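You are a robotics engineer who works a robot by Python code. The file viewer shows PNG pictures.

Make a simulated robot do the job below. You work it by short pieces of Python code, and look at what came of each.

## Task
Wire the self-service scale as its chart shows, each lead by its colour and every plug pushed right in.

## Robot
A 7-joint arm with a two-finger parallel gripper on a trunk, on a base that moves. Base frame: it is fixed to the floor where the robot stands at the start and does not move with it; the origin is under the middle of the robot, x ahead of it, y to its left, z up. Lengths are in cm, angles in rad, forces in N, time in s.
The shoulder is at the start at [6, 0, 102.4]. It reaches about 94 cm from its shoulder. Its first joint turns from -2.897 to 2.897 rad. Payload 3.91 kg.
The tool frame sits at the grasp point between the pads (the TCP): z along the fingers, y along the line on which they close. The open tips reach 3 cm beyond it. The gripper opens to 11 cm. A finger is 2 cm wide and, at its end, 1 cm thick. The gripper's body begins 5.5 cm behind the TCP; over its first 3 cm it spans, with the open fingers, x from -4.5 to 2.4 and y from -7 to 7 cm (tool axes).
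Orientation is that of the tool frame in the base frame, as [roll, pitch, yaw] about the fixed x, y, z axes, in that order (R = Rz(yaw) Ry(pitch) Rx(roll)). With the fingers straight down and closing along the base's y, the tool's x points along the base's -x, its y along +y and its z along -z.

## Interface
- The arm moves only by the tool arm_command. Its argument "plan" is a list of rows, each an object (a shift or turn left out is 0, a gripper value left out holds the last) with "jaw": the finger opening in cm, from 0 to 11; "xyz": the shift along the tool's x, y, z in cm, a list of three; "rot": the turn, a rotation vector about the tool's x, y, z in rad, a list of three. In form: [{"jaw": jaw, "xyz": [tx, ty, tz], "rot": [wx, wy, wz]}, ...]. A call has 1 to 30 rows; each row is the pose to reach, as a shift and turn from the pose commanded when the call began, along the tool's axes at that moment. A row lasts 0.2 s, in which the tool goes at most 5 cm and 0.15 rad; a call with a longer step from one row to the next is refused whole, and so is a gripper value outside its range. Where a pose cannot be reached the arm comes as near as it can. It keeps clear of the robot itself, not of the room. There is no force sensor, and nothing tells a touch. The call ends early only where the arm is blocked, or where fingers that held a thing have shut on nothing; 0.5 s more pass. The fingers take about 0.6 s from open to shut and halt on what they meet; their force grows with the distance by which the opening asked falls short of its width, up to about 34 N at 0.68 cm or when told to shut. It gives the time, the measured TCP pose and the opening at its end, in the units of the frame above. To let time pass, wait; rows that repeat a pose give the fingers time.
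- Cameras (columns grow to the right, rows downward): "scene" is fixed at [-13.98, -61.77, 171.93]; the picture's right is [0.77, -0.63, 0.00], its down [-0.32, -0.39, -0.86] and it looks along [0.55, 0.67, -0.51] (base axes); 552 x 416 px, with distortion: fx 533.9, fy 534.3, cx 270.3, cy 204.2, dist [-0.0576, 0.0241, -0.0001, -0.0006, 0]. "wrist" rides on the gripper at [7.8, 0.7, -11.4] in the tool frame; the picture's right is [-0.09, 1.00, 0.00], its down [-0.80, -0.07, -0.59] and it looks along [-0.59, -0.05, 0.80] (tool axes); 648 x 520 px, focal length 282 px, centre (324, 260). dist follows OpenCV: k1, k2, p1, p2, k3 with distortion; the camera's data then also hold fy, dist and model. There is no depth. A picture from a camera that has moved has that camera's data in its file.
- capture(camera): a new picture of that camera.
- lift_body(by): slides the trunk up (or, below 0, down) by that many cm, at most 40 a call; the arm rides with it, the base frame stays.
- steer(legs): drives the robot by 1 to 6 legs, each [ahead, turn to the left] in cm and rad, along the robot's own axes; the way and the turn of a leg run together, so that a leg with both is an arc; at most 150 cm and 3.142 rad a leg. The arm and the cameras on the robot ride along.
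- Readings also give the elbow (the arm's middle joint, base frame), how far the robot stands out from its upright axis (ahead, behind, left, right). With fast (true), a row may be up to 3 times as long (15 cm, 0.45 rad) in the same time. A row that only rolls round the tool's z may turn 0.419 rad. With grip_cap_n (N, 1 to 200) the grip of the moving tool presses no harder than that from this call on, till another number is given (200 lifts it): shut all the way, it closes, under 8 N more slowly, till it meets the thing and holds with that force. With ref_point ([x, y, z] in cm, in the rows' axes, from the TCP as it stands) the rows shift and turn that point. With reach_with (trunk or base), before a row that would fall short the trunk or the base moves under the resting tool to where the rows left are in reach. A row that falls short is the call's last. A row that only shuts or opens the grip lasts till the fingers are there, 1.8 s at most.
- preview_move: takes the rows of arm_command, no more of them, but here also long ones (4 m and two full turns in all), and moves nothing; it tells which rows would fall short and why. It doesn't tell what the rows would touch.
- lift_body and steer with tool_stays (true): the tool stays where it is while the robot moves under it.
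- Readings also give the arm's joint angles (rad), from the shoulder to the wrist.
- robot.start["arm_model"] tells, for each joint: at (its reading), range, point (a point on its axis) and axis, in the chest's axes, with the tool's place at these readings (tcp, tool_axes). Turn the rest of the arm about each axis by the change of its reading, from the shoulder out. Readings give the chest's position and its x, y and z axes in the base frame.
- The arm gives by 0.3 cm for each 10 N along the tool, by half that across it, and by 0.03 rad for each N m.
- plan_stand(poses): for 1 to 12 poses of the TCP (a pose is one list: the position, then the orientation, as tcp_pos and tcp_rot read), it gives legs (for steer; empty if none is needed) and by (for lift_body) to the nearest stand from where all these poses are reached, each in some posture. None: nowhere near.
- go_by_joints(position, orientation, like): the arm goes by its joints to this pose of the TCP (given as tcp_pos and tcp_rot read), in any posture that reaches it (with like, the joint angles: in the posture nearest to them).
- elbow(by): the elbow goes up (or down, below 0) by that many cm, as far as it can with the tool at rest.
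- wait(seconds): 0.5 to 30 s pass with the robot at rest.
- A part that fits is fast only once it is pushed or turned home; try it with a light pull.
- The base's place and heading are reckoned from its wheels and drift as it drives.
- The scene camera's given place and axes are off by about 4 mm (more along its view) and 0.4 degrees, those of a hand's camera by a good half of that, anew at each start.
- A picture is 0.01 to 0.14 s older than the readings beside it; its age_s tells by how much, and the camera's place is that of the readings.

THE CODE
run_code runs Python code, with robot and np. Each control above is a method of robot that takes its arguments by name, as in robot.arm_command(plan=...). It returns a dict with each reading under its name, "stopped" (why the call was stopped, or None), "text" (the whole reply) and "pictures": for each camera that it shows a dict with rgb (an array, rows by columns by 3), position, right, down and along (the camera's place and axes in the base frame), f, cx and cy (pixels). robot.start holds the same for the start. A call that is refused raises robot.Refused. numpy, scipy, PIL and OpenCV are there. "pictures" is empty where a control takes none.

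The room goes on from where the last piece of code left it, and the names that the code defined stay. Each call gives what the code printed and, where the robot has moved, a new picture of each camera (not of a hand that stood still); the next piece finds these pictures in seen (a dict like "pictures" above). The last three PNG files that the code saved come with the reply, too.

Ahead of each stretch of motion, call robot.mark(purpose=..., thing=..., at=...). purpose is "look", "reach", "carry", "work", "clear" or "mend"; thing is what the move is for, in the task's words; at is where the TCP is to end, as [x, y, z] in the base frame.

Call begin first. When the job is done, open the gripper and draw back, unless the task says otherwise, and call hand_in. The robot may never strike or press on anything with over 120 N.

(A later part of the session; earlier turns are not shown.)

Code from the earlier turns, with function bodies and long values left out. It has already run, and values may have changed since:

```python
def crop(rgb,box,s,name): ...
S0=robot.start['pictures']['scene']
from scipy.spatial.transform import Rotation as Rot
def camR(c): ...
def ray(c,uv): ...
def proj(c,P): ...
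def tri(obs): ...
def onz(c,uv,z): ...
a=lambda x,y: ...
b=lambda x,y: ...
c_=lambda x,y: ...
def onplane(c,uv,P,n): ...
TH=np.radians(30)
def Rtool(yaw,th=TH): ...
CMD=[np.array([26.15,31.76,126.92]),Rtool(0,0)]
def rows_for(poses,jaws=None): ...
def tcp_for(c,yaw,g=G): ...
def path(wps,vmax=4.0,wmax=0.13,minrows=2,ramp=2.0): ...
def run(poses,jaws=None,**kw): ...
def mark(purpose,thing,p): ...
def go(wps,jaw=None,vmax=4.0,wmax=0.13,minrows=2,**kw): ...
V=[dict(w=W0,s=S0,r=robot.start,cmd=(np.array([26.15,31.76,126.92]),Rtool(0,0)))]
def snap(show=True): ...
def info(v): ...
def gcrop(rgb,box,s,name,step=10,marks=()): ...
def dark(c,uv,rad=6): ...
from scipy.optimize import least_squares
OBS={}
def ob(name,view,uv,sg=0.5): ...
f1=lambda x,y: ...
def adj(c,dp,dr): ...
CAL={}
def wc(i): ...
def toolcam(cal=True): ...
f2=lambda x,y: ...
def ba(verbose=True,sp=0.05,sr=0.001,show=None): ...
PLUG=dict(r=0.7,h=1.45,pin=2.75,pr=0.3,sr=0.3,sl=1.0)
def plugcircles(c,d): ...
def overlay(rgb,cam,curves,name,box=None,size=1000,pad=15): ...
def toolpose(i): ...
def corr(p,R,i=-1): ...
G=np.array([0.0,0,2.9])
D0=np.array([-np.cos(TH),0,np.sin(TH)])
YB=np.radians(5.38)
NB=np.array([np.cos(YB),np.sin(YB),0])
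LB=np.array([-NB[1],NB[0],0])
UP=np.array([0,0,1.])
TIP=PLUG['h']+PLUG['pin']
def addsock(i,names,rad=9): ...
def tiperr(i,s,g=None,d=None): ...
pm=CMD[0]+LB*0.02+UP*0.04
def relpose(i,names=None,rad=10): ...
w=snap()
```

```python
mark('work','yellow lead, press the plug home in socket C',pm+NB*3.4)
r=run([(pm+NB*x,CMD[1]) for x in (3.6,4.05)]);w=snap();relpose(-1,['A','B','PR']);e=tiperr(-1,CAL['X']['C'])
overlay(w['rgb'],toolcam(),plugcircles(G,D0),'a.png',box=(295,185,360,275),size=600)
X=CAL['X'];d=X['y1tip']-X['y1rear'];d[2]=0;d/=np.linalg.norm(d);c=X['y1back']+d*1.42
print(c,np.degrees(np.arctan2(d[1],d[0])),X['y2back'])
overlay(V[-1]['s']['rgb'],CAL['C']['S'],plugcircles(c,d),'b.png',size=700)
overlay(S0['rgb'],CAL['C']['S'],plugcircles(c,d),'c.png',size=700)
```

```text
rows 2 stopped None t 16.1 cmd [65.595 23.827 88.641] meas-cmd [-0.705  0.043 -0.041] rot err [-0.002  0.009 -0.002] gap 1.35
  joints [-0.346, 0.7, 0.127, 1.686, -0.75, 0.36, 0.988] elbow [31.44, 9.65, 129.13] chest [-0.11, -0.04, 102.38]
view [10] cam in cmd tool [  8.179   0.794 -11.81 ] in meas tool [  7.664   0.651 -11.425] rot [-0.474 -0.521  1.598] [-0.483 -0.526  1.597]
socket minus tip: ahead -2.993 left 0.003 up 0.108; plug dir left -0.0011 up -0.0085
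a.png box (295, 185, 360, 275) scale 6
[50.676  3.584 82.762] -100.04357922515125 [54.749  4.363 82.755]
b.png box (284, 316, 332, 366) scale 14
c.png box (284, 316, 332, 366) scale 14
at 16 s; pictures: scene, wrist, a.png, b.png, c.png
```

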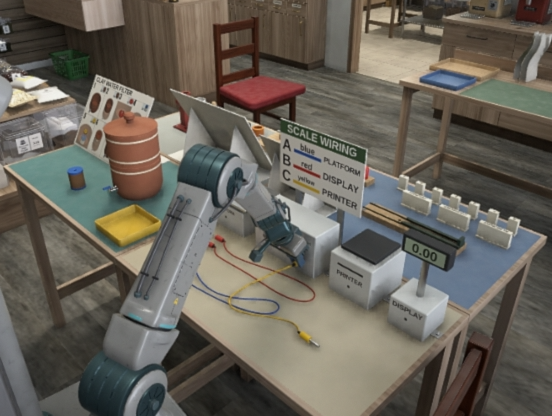

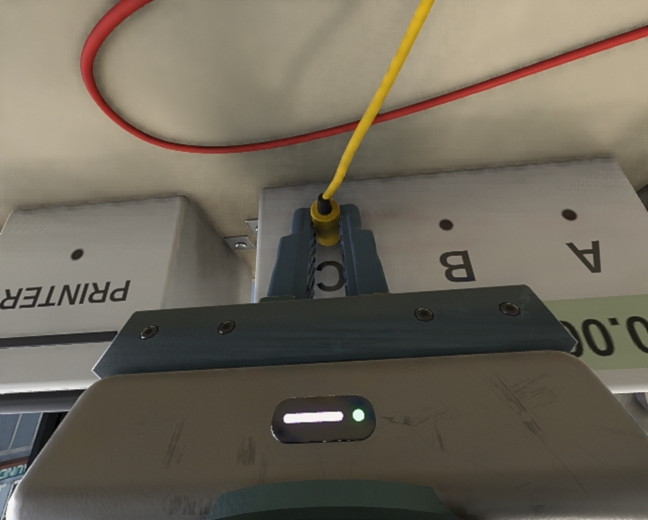

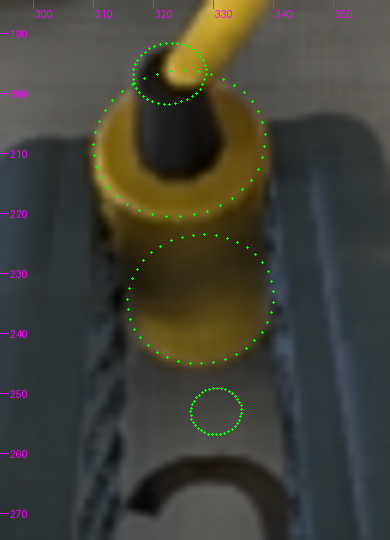

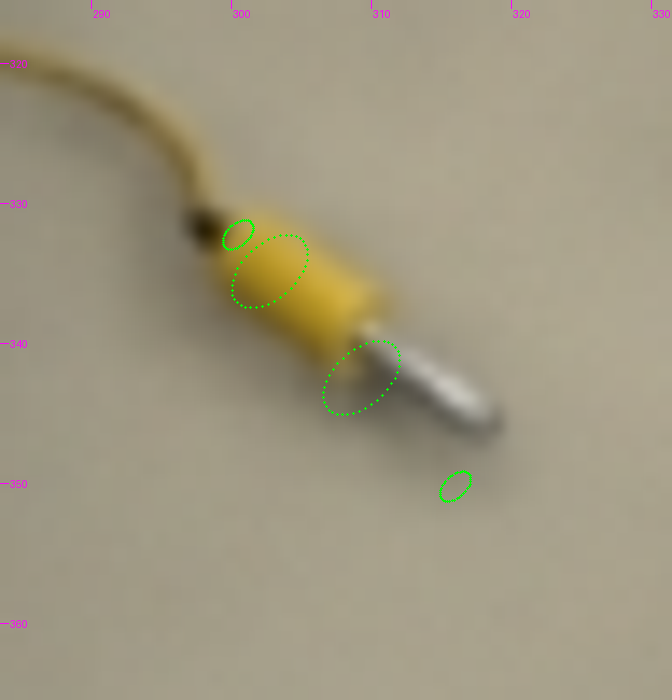

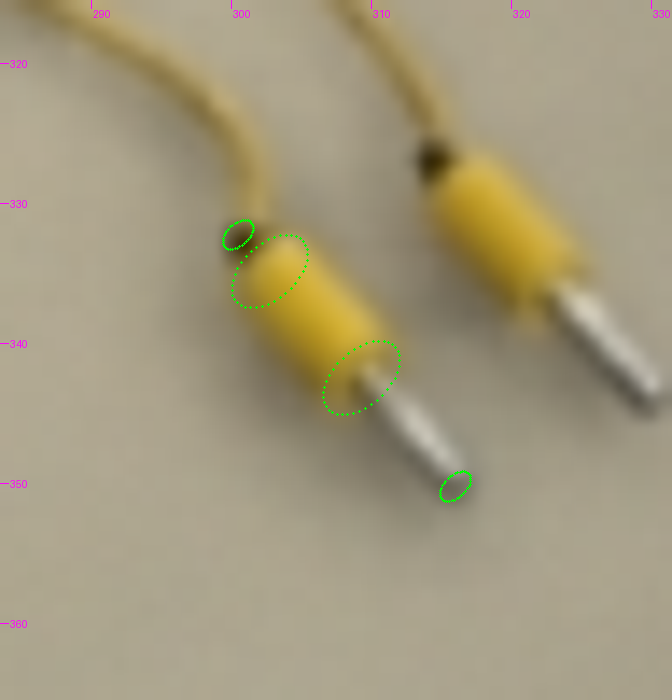

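```python
ZP=82.76
def plug_from(cam,rear,tip):
    a_,b_=onz(cam,rear,ZP),onz(cam,tip,ZP);d=b_-a_;L=np.linalg.norm(d);d/=L
    c=a_+d*L*2.4/6.62;print('plug',c,'yaw',np.degrees(np.arctan2(d[1],d[0])),'len',L);return c,np.arctan2(d[1],d[0])
c,yaw=plug_from(CAL['C']['S'],(297.7,331.4),(318.3,345.5))
Rin=CMD[1];ph=pm+NB*3.35
mark('clear','yellow lead, plug in socket C',ph-Rin[:,2]*3)
r=run([(ph,Rin),(ph,Rin)],[None,3.6])
pg,Rg=tcp_for(c,yaw,G)
mark('reach','yellow lead, second plug',pg)
r=go([(ph-Rin[:,2]*3.0-NB*0.8,Rin),tcp_for([56,15,90],np.radians(-45),G),(pg-Rg[:,2]*4,Rg)],vmax=3.5,wmax=0.14)
w=snap()
dv=lambda y:np.array([np.cos(y),np.sin(y),0])
overlay(w['rgb'],wc(-1),plugcircles(c,dv(yaw)),'a.png',pad=12)
overlay(V[-1]['s']['rgb'],CAL['C']['S'],plugcircles(CAL['X']['C']-NB*1.42,NB)[:2],'b.png',size=700)
```

```text
plug [50.995  4.28  82.76 ] yaw -84.7537130298439 len 6.4537830528932245
rows 2 stopped None t 17.3 cmd [64.898 23.761 88.641] meas-cmd [0.002 0.109 0.039] rot err [-0.001 -0.003 -0.001] gap 3.56
  joints [-0.367, 0.691, 0.103, 1.698, -0.761, 0.34, 1.011] elbow [31.31, 10.06, 129.23] chest [-0.09, 0.01, 102.22]
rows 14 stopped None t 21.1 cmd [50.68   7.715 88.736] meas-cmd [-0.04   0.135 -0.026] rot err [0.001 0.001 0.006] gap 3.56
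  joints [-0.665, 0.592, -0.346, 1.944, -0.431, 0.829, 2.159] elbow [25.87, 13.64, 131.81] chest [-0.08, -0.0, 102.23]
view [11] cam in cmd tool [  7.88    0.716 -11.575] in meas tool [  7.75    0.82  -11.522] rot [-0.484 -0.525  1.592] [-0.481 -0.53   1.596]
a.png box (300, 152, 349, 239) scale 11
b.png box (277, 242, 318, 281) scale 17
at 21 s; pictures: scene, wrist, a.png, b.png
```

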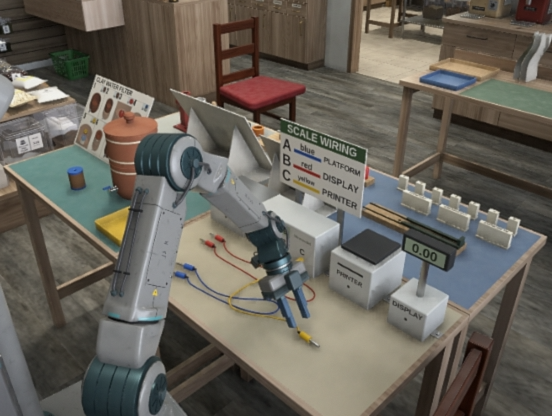

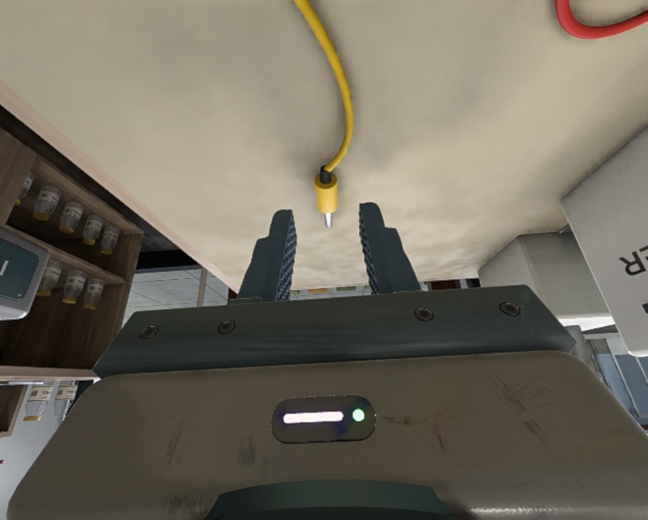

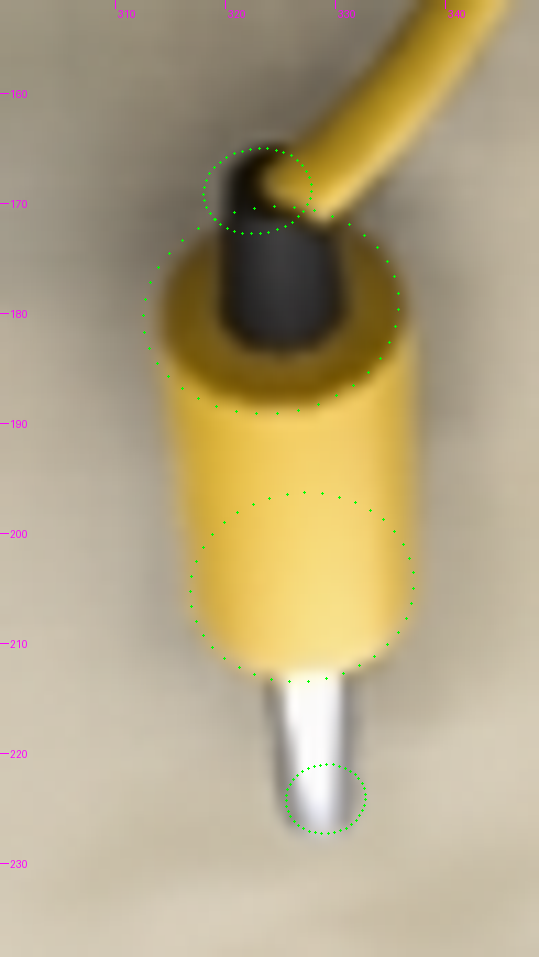

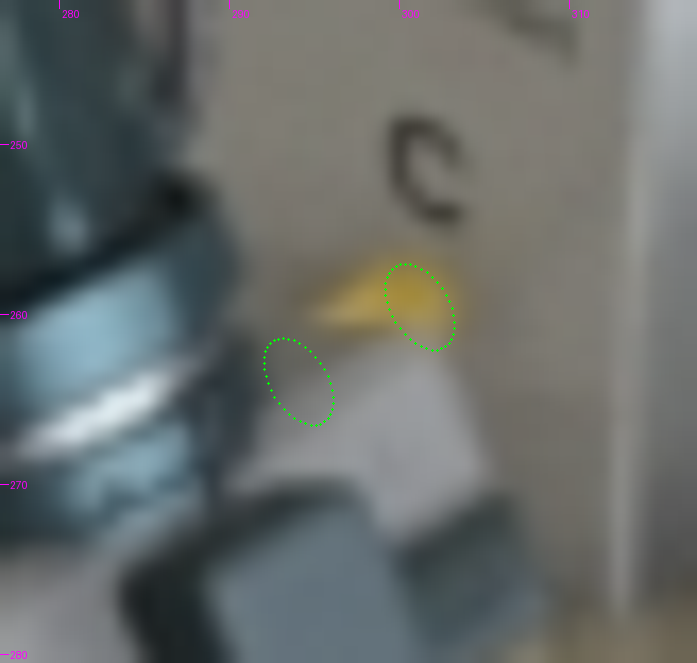

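```python
def plug_w(i,back,tip):
    a_,b_=onz(wc(i),back,ZP),onz(wc(i),tip,ZP);d=b_-a_;L=np.linalg.norm(d);d/=L
    c=a_+d*1.42;print('plug',c,'yaw',np.degrees(np.arctan2(d[1],d[0])),'len',L);return c,np.arctan2(d[1],d[0])
U0=np.array([-np.sin(TH),0,-np.cos(TH)])
G=np.array([0,0,2.9])-0.12*D0+0.06*U0;print(G)
c,yaw=plug_w(-1,(324.9,179.0),(328.3,224.0))
pg,Rg=tcp_for(c,yaw,G)
mark('reach','yellow lead, second plug',pg)
ps=path([(pg,Rg)],vmax=2.0)
r=run(ps+[(pg,Rg)],[None]*len(ps)+[0])
w=snap()
overlay(w['rgb'],toolcam(),plugcircles(G,D0),'a.png',box=(295,185,360,275),size=800)
```

```text
[0.074 0.    2.788]
plug [51.015  4.329 82.76 ] yaw -85.96790816994726 len 5.656767829350059
rows 5 stopped None t 22.7 cmd [50.921  5.656 85.211] meas-cmd [ 0.109  0.074 -0.081] rot err [-0.003  0.002  0.001] gap 1.38
  joints [-0.632, 0.665, -0.36, 1.957, -0.431, 0.742, 2.175] elbow [27.94, 14.47, 130.2] chest [-0.09, 0.01, 102.23]
view [12] cam in cmd tool [  7.977   0.828 -11.417] in meas tool [  7.851   0.708 -11.474] rot [-0.48  -0.528  1.593] [-0.479 -0.526  1.595]
a.png box (295, 185, 360, 275) scale 8
at 23 s; pictures: scene, wrist, a.png
```

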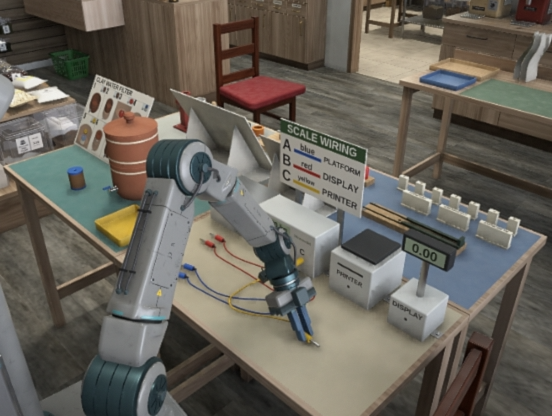

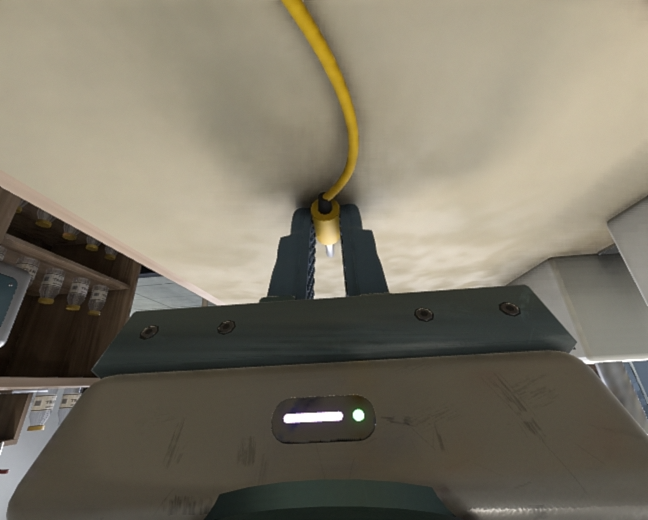

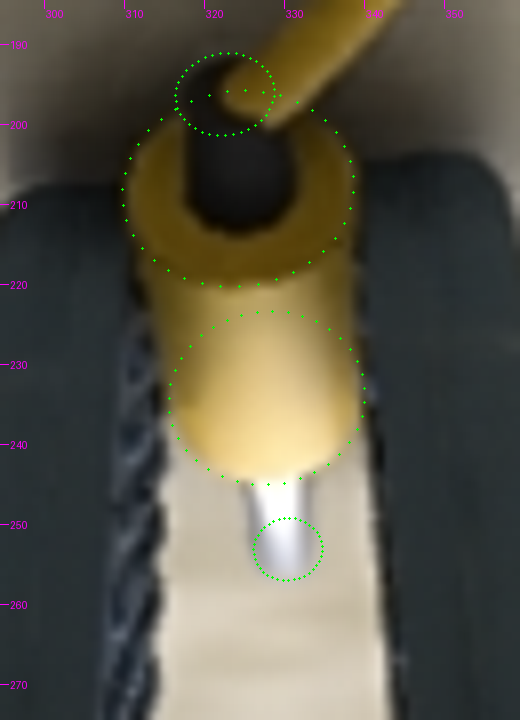

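```python
s=CAL['X']['PR'].copy()
pre=tcp_for(s-NB*(TIP+1.3),YB,G)
mark('carry','yellow lead, second plug to PRINTER socket',pre[0])
r=go([tcp_for(c+[0.8,0.6,3.0],yaw+np.radians(10),G),tcp_for([57.5,6.8,87],np.radians(-25),G),pre],vmax=3.0,wmax=0.14)
w=snap()
overlay(w['rgb'],toolcam(),plugcircles(G,D0),'a.png',box=(300,190,360,275))
```

```text
rows 13 stopped None t 25.8 cmd [62.182  7.383 88.658] meas-cmd [ 0.118  0.027 -0.218] rot err [-0.002 -0.002 -0.003] gap 1.38
  joints [0.009, 0.56, 0.185, 1.974, -0.915, 0.143, 0.908] elbow [29.23, 0.32, 132.66] chest [-0.08, 0.01, 102.23]
view [13] cam in cmd tool [  7.814   0.655 -11.315] in meas tool [  7.794   0.593 -11.577] rot [-0.482 -0.529  1.597] [-0.483 -0.525  1.597]
a.png box (300, 190, 360, 275) scale 11
at 26 s; pictures: scene, wrist, a.png
```

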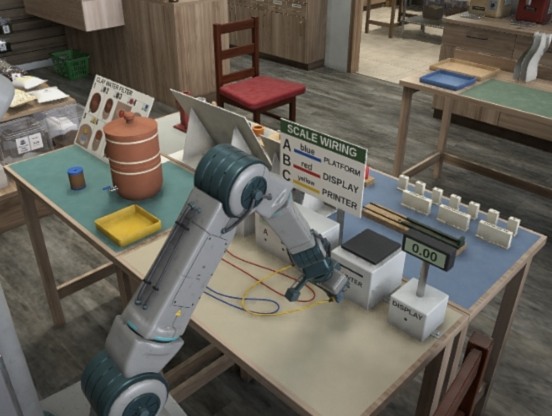

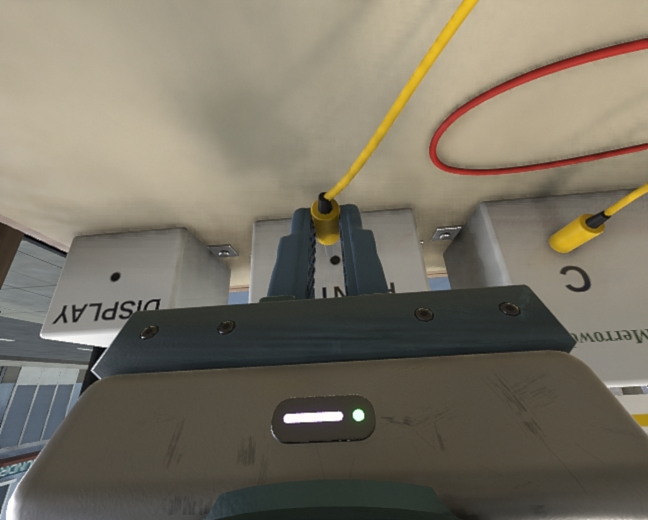

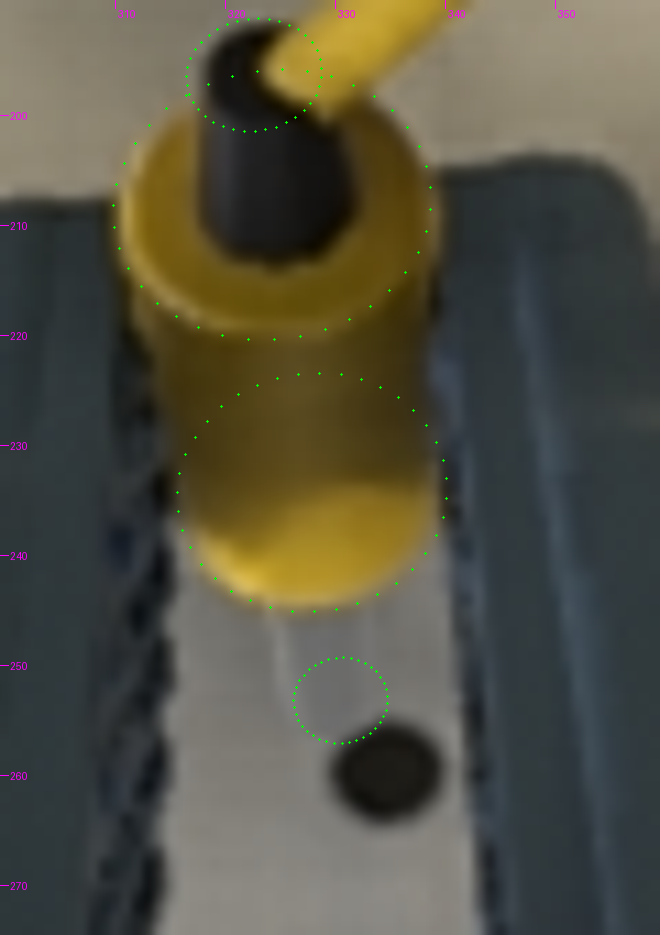

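```python
def relpose(i,names,rad=10,given={}):
    i=i%len(V);c0=adj(V[i]['w'],CAL['x'][6:9],CAL['x'][9:12])
    U=[dark(V[i]['w'],dark(V[i]['w'],proj(c0,CAL['X'][k]),rad),rad) for k in names]+[np.array(u,float) for u in given.values()]
    X=np.array([CAL['X'][k] for k in list(names)+list(given)])
    def cam(e):
        c=dict(c0);Rz=Rot.from_rotvec(e[3:]).as_matrix();c['position']=c0['position']+e[:3]
        c['right'],c['down'],c['along']=(Rz@camR(c0)).T;return c
    f=lambda e:np.concatenate([((np.atleast_2d(proj(cam(e),X))-U)/.15).ravel(),e[:3]/np.array([.2,.25,.1]),e[3:]/np.array([.0012,.0012,.003])])
    s=least_squares(f,np.zeros(6));CAL['C'][i]=cam(s.x);print('pose fix',s.x[:3],s.x[3:]*1000,'cost',round(s.cost,1))
def inhand(back,tip,up=0.0):
    """plug centre and direction in the tool frame from its back-face and tip pixels; the back face lies in the table's plane of the grasp"""
    T=toolcam();b_=onplane(T,back,G+U0*up,U0)
    o,v=ray(T,tip);L=2*PLUG['h']+PLUG['pin'];q=(b_-o)@v;t=q+np.sqrt(L*L-np.sum((b_-o)**2)+q*q)
    d=(o+v*t-b_)/L;g=b_+d*PLUG['h'];print('in hand g',g,'dir side',d[1],'up',d@U0);return g,d
g,d=inhand((324.5,208.2),(329.6,252.4))
relpose(-1,['DI'],given={'PR':dark(w,(335,260),5)})
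e=tiperr(-1,CAL['X']['PR'],g,d)
pm=CMD[0]+e-NB*0.3
r=go([(pm,CMD[1])],vmax=1.5)
w=snap();relpose(-1,['DI']);e=tiperr(-1,CAL['X']['PR'],g,d)
overlay(w['rgb'],toolcam(),plugcircles(g,d)[1:3],'a.png',box=(310,235,350,275),size=800)
```

```text
in hand g [ 0.057 -0.006  2.821] dir side -0.012845711627593398 up -0.013921740527715448
pose fix [-0.022 -0.111  0.047] [-0.144 -0.137 -0.369] cost 0.2
socket minus tip: ahead 1.283 left 0.299 up 0.041; plug dir left -0.0146 up -0.0117
rows 2 stopped None t 26.6 cmd [63.132  7.773 88.699] meas-cmd [ 0.078 -0.053  0.001] rot err [-0.002 -0.002 -0.005] gap 1.38
  joints [0.024, 0.578, 0.213, 1.937, -0.901, 0.171, 0.89] elbow [29.75, 0.1, 132.48] chest [-0.07, -0.0, 102.23]
view [14] cam in cmd tool [  7.735   0.734 -11.419] in meas tool [  7.785   0.723 -11.468] rot [-0.48  -0.53   1.599] [-0.483 -0.525  1.598]
pose fix [-0.017 -0.089  0.017] [-0.057 -0.044 -0.317] cost 0.1
socket minus tip: ahead 0.281 left -0.055 up -0.094; plug dir left -0.0172 up -0.0120
a.png box (310, 235, 350, 275) scale 20
at 27 s; pictures: scene, wrist, a.png
```

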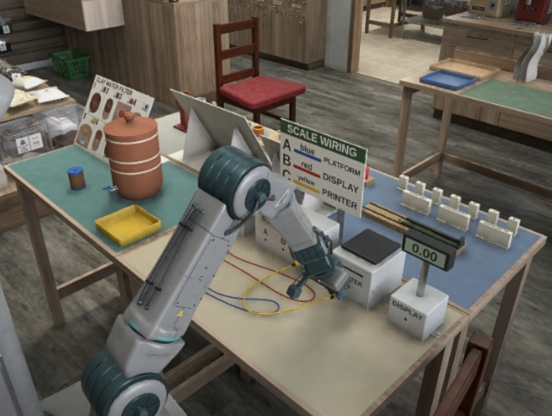

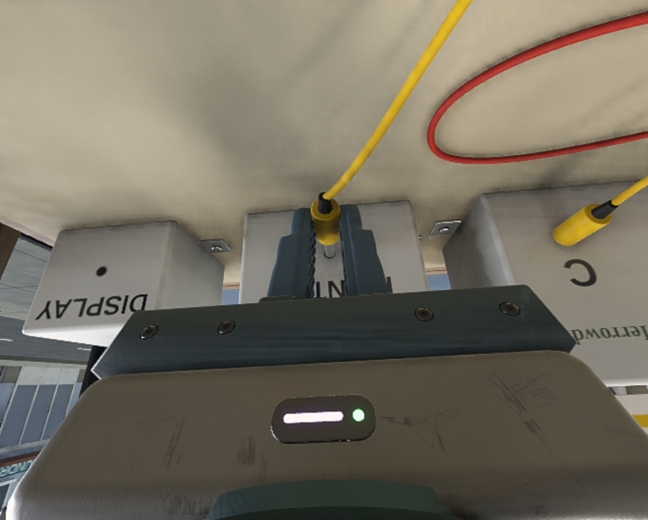

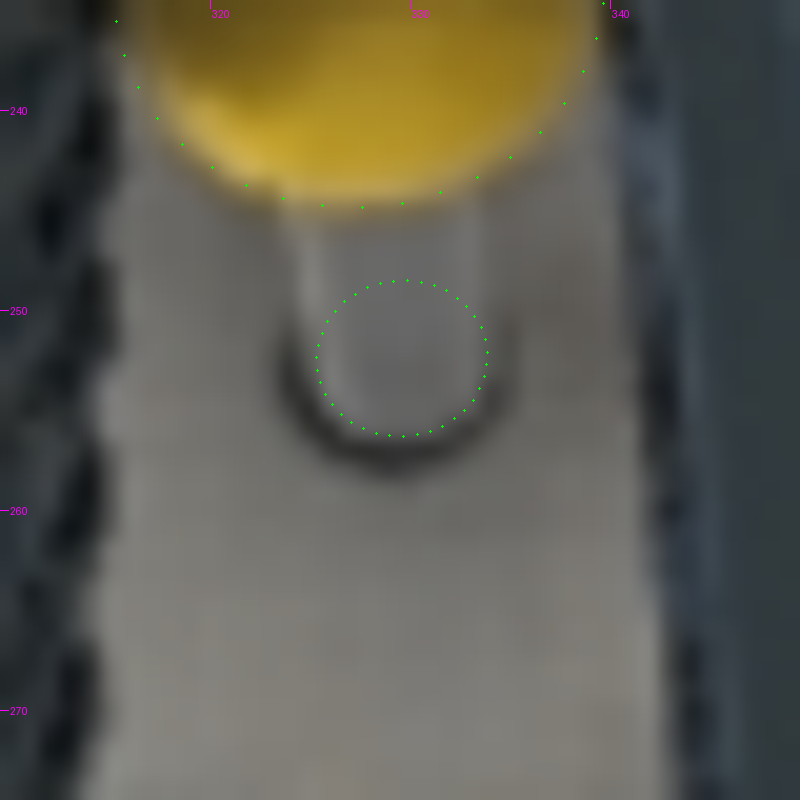

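```python
def about_tip(p,R,g,d,dyaw,dpitch):
    t=p+R@(g+d*TIP);Q=Rot.from_rotvec(UP*dyaw-LB*dpitch).as_matrix()@R;return t-Q@(g+d*TIP),Q
pm,Rin=about_tip(CMD[0]-LB*0.05-UP*0.07,CMD[1],g,d,0.014,0.008)
mark('work','yellow lead, second plug into PRINTER socket',pm+NB*3.15)
r=run([(pm+NB*x,Rin) for x in (0.1,0.45,0.9,1.3)])
w=snap();relpose(-1,['DI']);e=tiperr(-1,CAL['X']['PR'],g,d)
overlay(w['rgb'],toolcam(),plugcircles(g,d),'a.png',box=(295,185,360,275),size=700)
```

```text
rows 4 stopped None t 27.6 cmd [64.418  7.765 88.584] meas-cmd [ 0.012 -0.025 -0.034] rot err [ 0.001  0.006 -0.003] gap 1.38
  joints [0.073, 0.606, 0.267, 1.899, -0.887, 0.192, 0.84] elbow [30.71, -0.71, 131.7] chest [-0.08, -0.01, 102.22]
view [15] cam in cmd tool [  7.73    0.64  -11.618] in meas tool [  7.787   0.644 -11.608] rot [-0.48  -0.521  1.602] [-0.486 -0.525  1.598]
pose fix [-0.079 -0.052 -0.029] [ 0.056  0.102 -0.422] cost 0.2
socket minus tip: ahead -0.821 left -0.056 up -0.047; plug dir left 0.0001 up -0.0096
a.png box (295, 185, 360, 275) scale 7
at 28 s; pictures: scene, wrist, a.png
```

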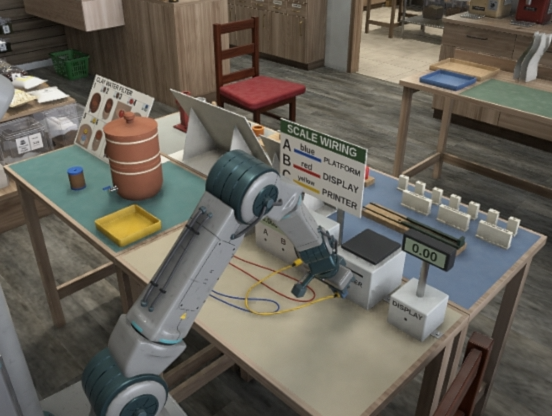

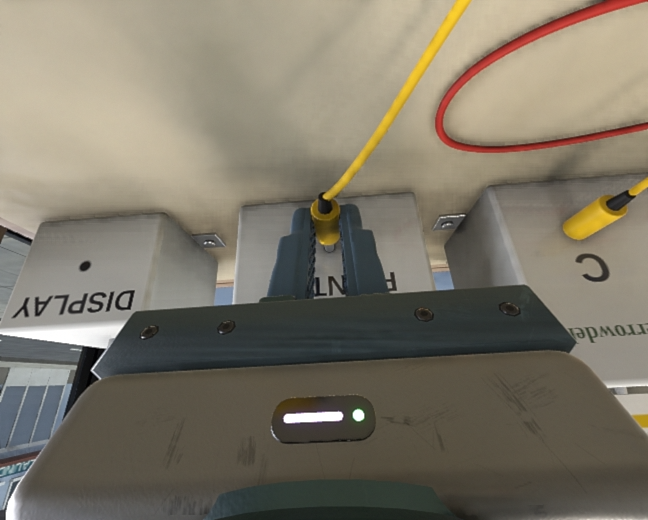

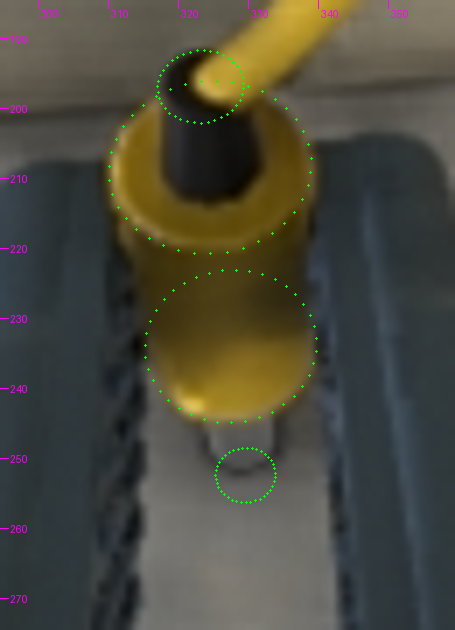

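```python
def press_pull(pm,Rin,name,sock,others,g,d,home=3.2):
    r=run([(pm+NB*x,Rin) for x in (1.8,2.4,3.0,home+0.3,home+0.7)])
    w=snap(False);relpose(-1,others);tiperr(-1,CAL['X'][sock],g,d)
    overlay(w['rgb'],toolcam(),plugcircles(g,d),'a.png',box=(295,185,360,275),size=600)
    mark('work',name+', light pull on the plug',pm+NB*(home-0.25))
    r=run([(pm+NB*x,Rin) for x in (home+0.1,home-0.25)])
    w=snap(False);relpose(-1,others);tiperr(-1,CAL['X'][sock],g,d)
    overlay(w['rgb'],toolcam(),plugcircles(g,d),'b.png',box=(295,185,360,275),size=600)
    for k in others: print(k,[dark(V[i]['w'],proj(wc(i),CAL['X'][k]),10) for i in (-2,-1)])
press_pull(pm,Rin,'yellow lead in PRINTER socket','PR',['DI'],g,d)
```

```text
rows 5 stopped None t 28.8 cmd [67.007  8.009 88.584] meas-cmd [-0.757 -0.149  0.096] rot err [ 0.002  0.012 -0.003] gap 1.38
  joints [0.11, 0.656, 0.325, 1.815, -0.857, 0.253, 0.784] elbow [32.12, -1.52, 130.31] chest [-0.1, -0.01, 102.36]
pose fix [ 0.07  -0.177  0.089] [-0.24  -0.235 -0.17 ] cost 0.8
socket minus tip: ahead -2.891 left 0.064 up 0.048; plug dir left -0.0036 up -0.0171
a.png box (295, 185, 360, 275) scale 6
rows 2 stopped None t 29.6 cmd [66.061  7.92  88.584] meas-cmd [ 0.159 -0.08   0.046] rot err [ 0.005  0.    -0.   ] gap 1.38
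  joints [0.094, 0.644, 0.298, 1.833, -0.867, 0.223, 0.803] elbow [31.68, -1.31, 130.65] chest [0.02, 0.07, 102.44]
pose fix [-0.072 -0.011 -0.033] [ 0.075  0.102 -0.284] cost 0.1
socket minus tip: ahead -2.804 left -0.042 up -0.045; plug dir left -0.0012 up -0.0050
b.png box (295, 185, 360, 275) scale 6
DI [array([ 59.317, 254.277]), array([ 58.511, 254.751])]
at 30 s; pictures: scene, wrist, a.png, b.png
```

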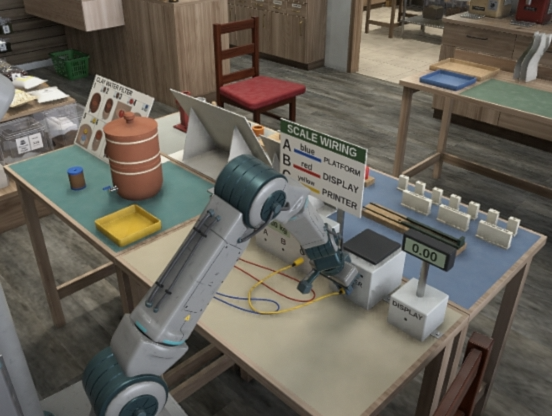

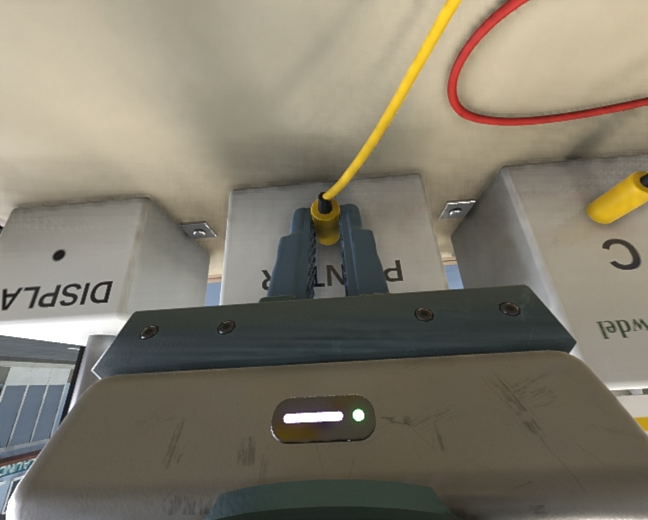

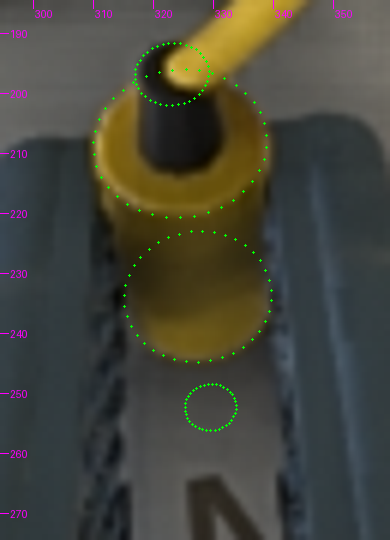

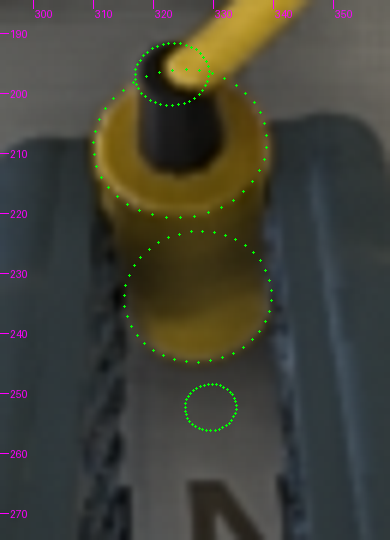

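```python
X=CAL['X'];SC=CAL['C']['S']
gcrop(S0['rgb'],(190,165,290,255),11,'a.png')
gcrop(V[4]['w']['rgb'],(540,170,648,400),4,'b.png')
for k in ['r1','r2','r2tip','r2rear','plcorner','boxcornerL','A','PL']: print(k,X[k],'to face',(X['PL']-X[k])@NB,'along',(X[k]-X['PL'])@LB)
gcrop(V[12]['s']['rgb'],(160,222,240,287),12,'c.png')
T=toolcam()
print('rail',[onplane(T,u,[0,0,-5.5],[0,0,1]) for u in [(133,313),(528,286)]],[onplane(T,u,[2.05,0,0],[1,0,0]) for u in [(93,370),(577,343)]],[onplane(T,u,[2.4,0,0],[1,0,0]) for u in [(90,385),(575,357),(7,505)]])
```

```text
r1 [54.769 50.292 83.052] to face 10.277196951393304 along -4.252343361308003
r2 [58.6   50.885 83.156] to face 6.407863322698812 along -4.02187689878073
r2tip [58.177 54.895 83.091] to face 6.452225926906585 along 0.010175008473921781
r2rear [59.022 48.958 82.982] to face 6.1675501278670755 along -5.97984817007564
plcorner [65.433 47.592 82.507] to face -0.08690993741670644 along -7.940397554195998
boxcornerL [66.225 42.617 81.981] to face -0.40845737760636847 along -12.967754361487568
A [66.208 37.99  86.163] to face 0.04185811138406233 along -17.57270198815142
PL [64.602 55.49  86.115] to face 0.0 along 0.0
rail [array([ 2.163, -5.591, -5.5  ]), array([ 2.166,  5.64 , -5.5  ])] [array([ 2.05 , -5.679, -7.266]), array([ 2.05 ,  5.732, -7.286])] [array([ 2.4  , -5.111, -7.881]), array([ 2.4  ,  5.157, -7.846]), array([ 2.4  , -5.099, -9.922])]
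at 30 s; pictures: a.png, b.png, c.png
```

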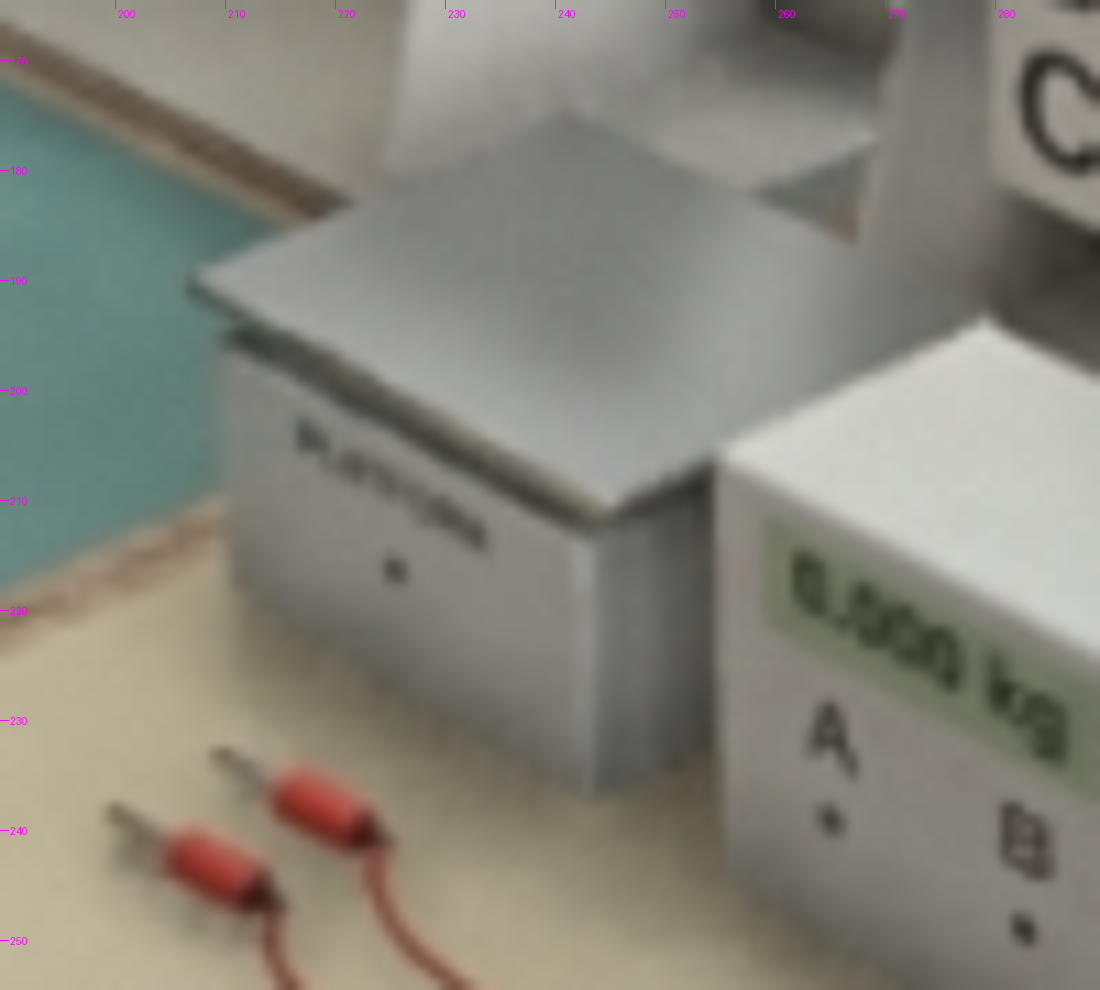

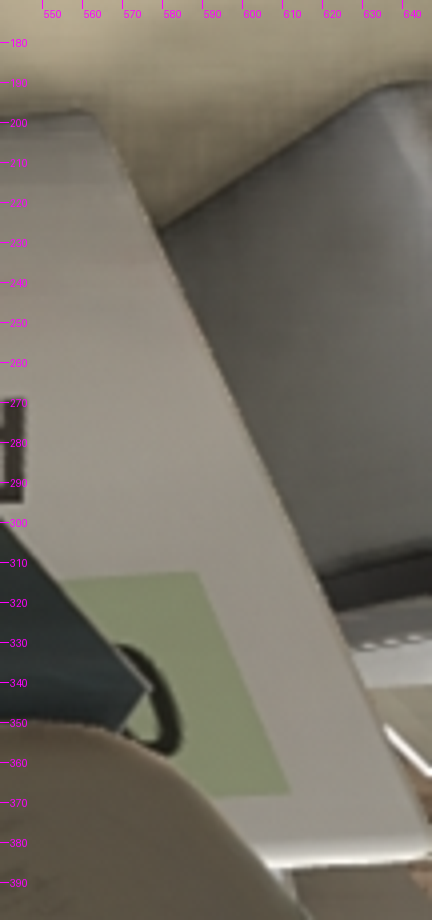

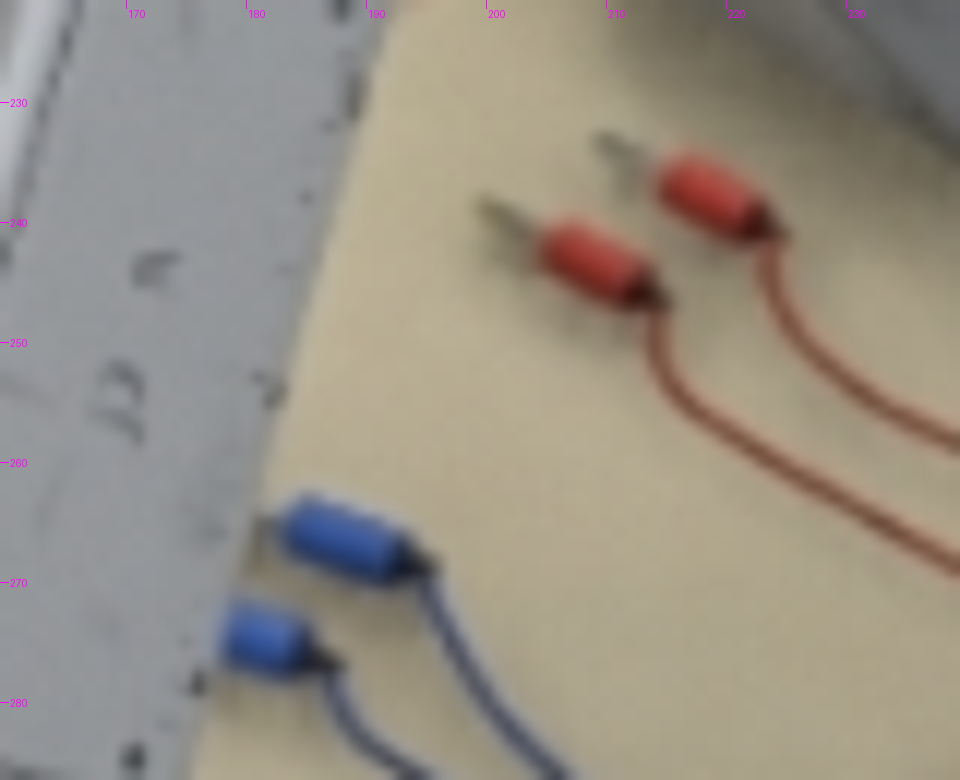

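```python
def boxedges(lo,hi,n=15):
    import itertools
    E=[]
    for ax in range(3):
        o=[k for k in range(3) if k!=ax]
        for s1,s2 in itertools.product((lo,hi),(lo,hi)):
            P=np.zeros((n,3));P[:,ax]=np.linspace(lo[ax],hi[ax],n);P[:,o[0]]=s1[o[0]];P[:,o[1]]=s2[o[1]];E.append(P)
    return np.vstack(E)
BE=boxedges([-2.2,-5.7,-7.3],[2.2,5.7,-5.5])
for i,nm in((2,'a.png'),(12,'b.png')):
    p,R=V[i]['cmd'];overlay(V[i]['s']['rgb'],SC,[p+BE@R.T],nm,box=(235,200,345,345),size=900)
pc=X['PL'].copy();pc[2]=82
B_=np.array([NB,LB,UP])
for ov in (0,0.5,1): print(ov,[B_@(onplane(SC,u,pc-NB*ov,NB)-pc) for u in [(206.5,189.3),(244.3,210.0)]])
print([B_@(onplane(SC,u,pc,NB)-pc) for u in [(209.5,196),(243,213.3),(243.5,236.5)]])
c,yaw=plug_from(SC,(224.5,240.8),(209,232.8));plug_from(wc(0),c_(910,413),c_(1017,396))
```

```text
a.png box (235, 200, 345, 345) scale 6
b.png box (235, 200, 345, 345) scale 6
0 [array([-0.   ,  8.72 , 10.225]), array([-0.   , -8.812, 10.151])]
0.5 [array([-0.5  ,  8.058, 10.672]), array([-0.5  , -9.375, 10.599])]
1 [array([-1.   ,  7.397, 11.12 ]), array([-1.   , -9.938, 11.047])]
[array([-0.   ,  7.4  ,  8.354]), array([ 0.   , -8.199,  8.761]), array([ 0.   , -8.141,  0.55 ])]
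plug [58.979 51.22  82.76 ] yaw 100.10554507660929 len 6.639621839759062
plug [58.909 51.169 82.76 ] yaw 96.02647500197727 len 6.290218361710614
at 30 s; pictures: a.png, b.png
```

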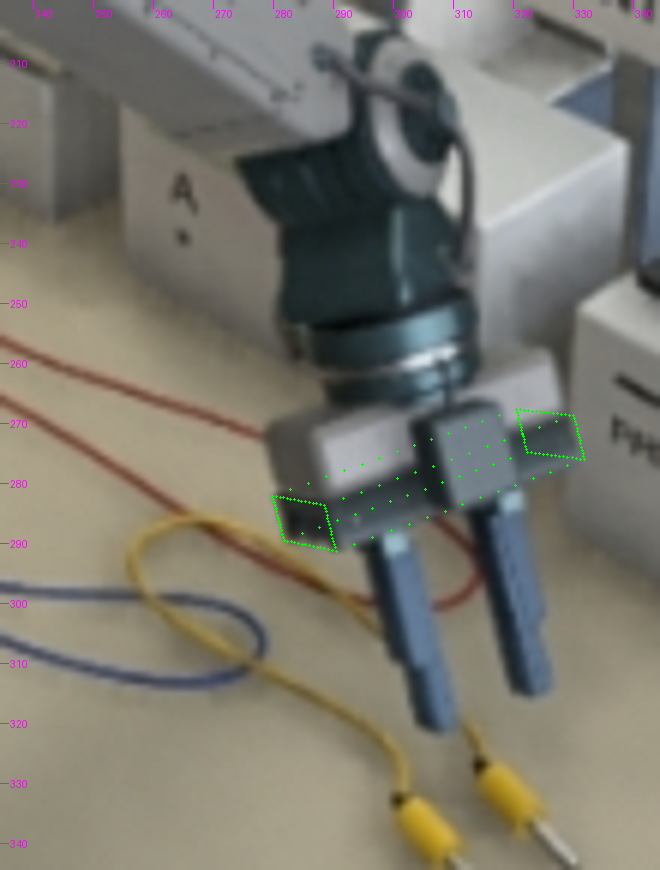

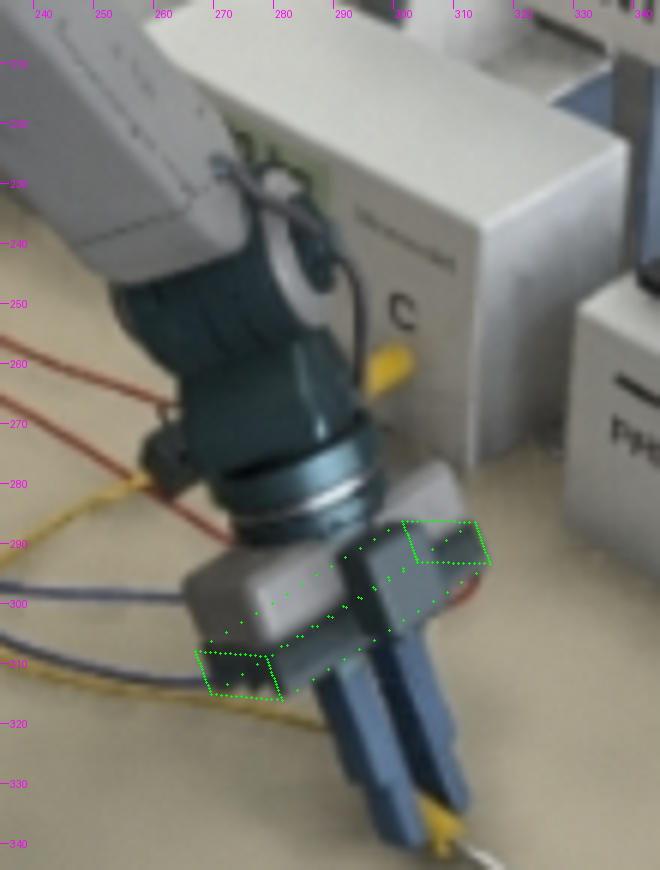

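```python
def tcp_for(c,yaw,g=None,roll=0.0):
    g=G if g is None else g
    R=Rot.from_rotvec(dv(yaw)*roll).as_matrix()@Rtool(yaw);return np.array(c,float)-R@g,R
RO=np.radians(-5)
c=np.array([58.93,51.25,ZP]);yaw=np.radians(96)
ph=pm+NB*3.13
mark('clear','yellow lead, plug in PRINTER socket',ph-Rin[:,2]*3)
r=run([(ph,Rin)],[2.6])
pg,Rg=tcp_for(c,yaw,G,RO)
mark('reach','red lead, first plug',pg)
r=go([(ph-Rin[:,2]*3.0-NB*0.8,Rin),tcp_for([58.5,24,91.5],np.radians(35)),tcp_for([57.5,41,90],np.radians(78),G,RO),(pg-Rg[:,2]*4,Rg)],vmax=4.0,wmax=0.14)
w=snap()
overlay(w['rgb'],wc(-1),plugcircles(c,dv(yaw)),'a.png',pad=12)
overlay(V[-1]['s']['rgb'],SC,plugcircles(X['PR']-NB*1.42,NB)[:2]+plugcircles(X['C']-NB*1.42,NB)[:2],'b.png',size=1000)
```

```text
rows 1 stopped None t 30.3 cmd [66.24   7.936 88.584] meas-cmd [-0.08   0.014 -0.054] rot err [ 0.005  0.    -0.   ] gap 2.57
  joints [0.087, 0.644, 0.293, 1.834, -0.869, 0.22, 0.806] elbow [31.82, -1.18, 130.64] chest [-0.07, -0.03, 102.41]
rows 15 stopped None t 33.8 cmd [58.765 47.884 88.653] meas-cmd [-0.025  0.086 -0.063] rot err [-0.001 -0.001  0.   ] gap 2.57
  joints [-0.103, 1.239, 1.147, 1.203, -0.855, 0.836, -0.646] elbow [41.9, 6.99, 113.01] chest [0.05, 0.03, 102.31]
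view [18] cam in cmd tool [  7.811   0.71  -11.301] in meas tool [  7.871   0.689 -11.388] rot [-0.483 -0.525  1.596] [-0.484 -0.526  1.597]
a.png box (300, 153, 349, 240) scale 11
b.png box (277, 242, 365, 308) scale 11
at 34 s; pictures: scene, wrist, a.png, b.png
```

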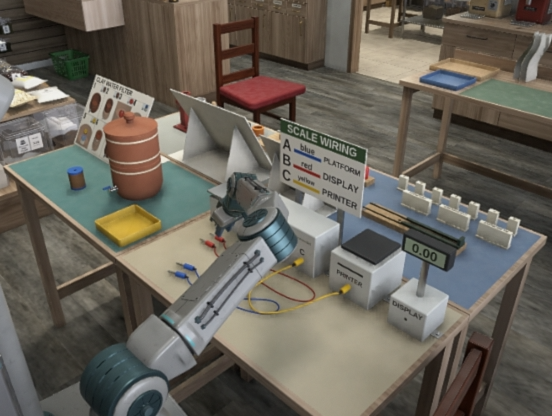

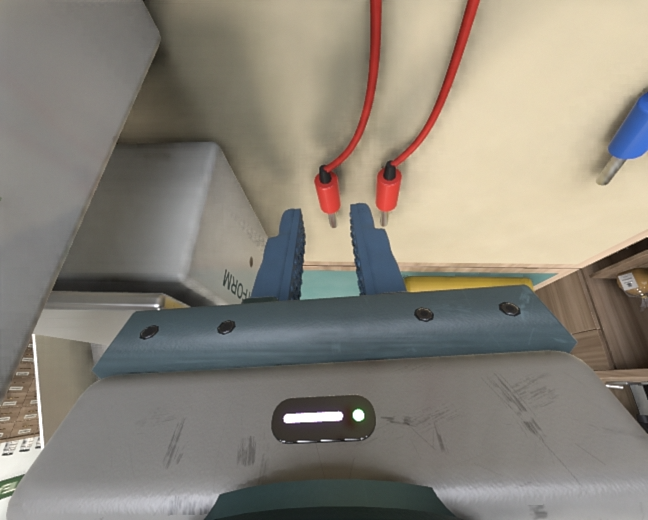

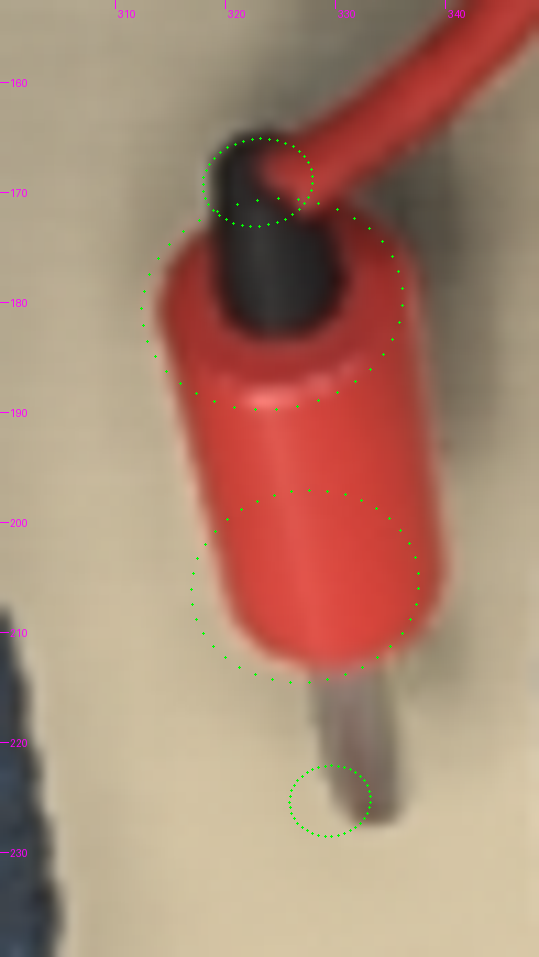

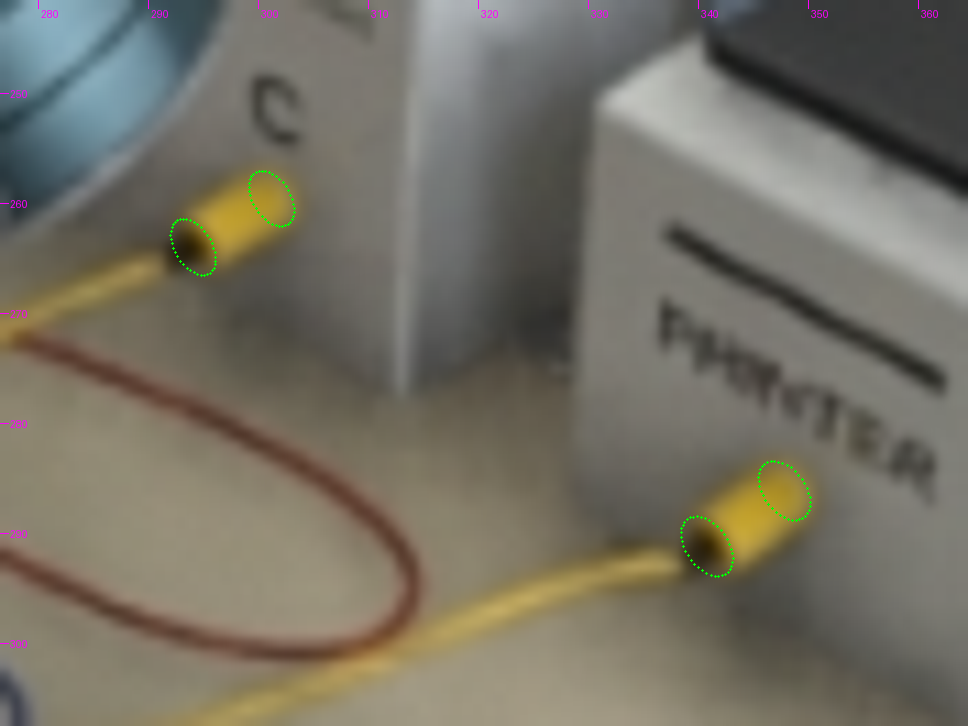

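```python
c,yaw=plug_w(-1,(325.6,178.6),(333.0,224.3))
gcrop(w['rgb'],(130,230,280,325),7,'a.png');gcrop(w['rgb'],(365,150,415,235),10,'b.png')
uPL=dark(w,(251,261),6);print(uPL,proj(wc(-1),X['PL']),tri([(wc(-1),uPL),(SC,OBS['PL']['S'][0]),(wc(0),OBS['PL'][0][0])]))
Pp,rs=tri([(wc(-1),(163,309)),(SC,(244.3,210.0))]);print('plate corner',B_@(Pp-pc),rs)
print('main corner',B_@(onz(wc(-1),(161,37),82)-pc))
BE=np.vstack([boxedges([-2.2,-5.7,-7.3],[2.2,5.7,-5.5]),boxedges([-2.4,-5.7,-11],[2.4,5.7,-7.3])])
for yy in (96,98,99.5):
    p,R=tcp_for(c+UP*0.1,np.radians(yy),G,RO);Q=(p+BE@R.T-pc)@B_.T
    print(yy,'nearest to face plane',Q[Q[:,0].argmax()])
    F=p+np.array([[1,s*2.29,3] for s in(-1,1)])@R.T;print('  tips',F[:,2])
```

```text
plug [58.799 51.103 82.76 ] yaw 97.99383618284608 len 5.619118013186144
[250.885 261.824] [248.458 259.862] (array([64.42 , 55.36 , 86.293]), [array([-0.74, -0.36]), array([-0.24, -0.16]), array([-0.2 , -0.09])])
plate corner [ 0.07  -8.579  9.976] [array([-3.1 ,  0.42]), array([-0.35,  0.14])]
main corner [  0.024 -13.018   0.   ]
96 nearest to face plane [-0.979 -9.752  7.448]
  tips [82.415 82.016]
98 nearest to face plane [-0.775 -9.567  7.448]
  tips [82.415 82.016]
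99.5 nearest to face plane [-0.626 -9.423  7.448]
  tips [82.415 82.016]
at 34 s; pictures: a.png, b.png
```

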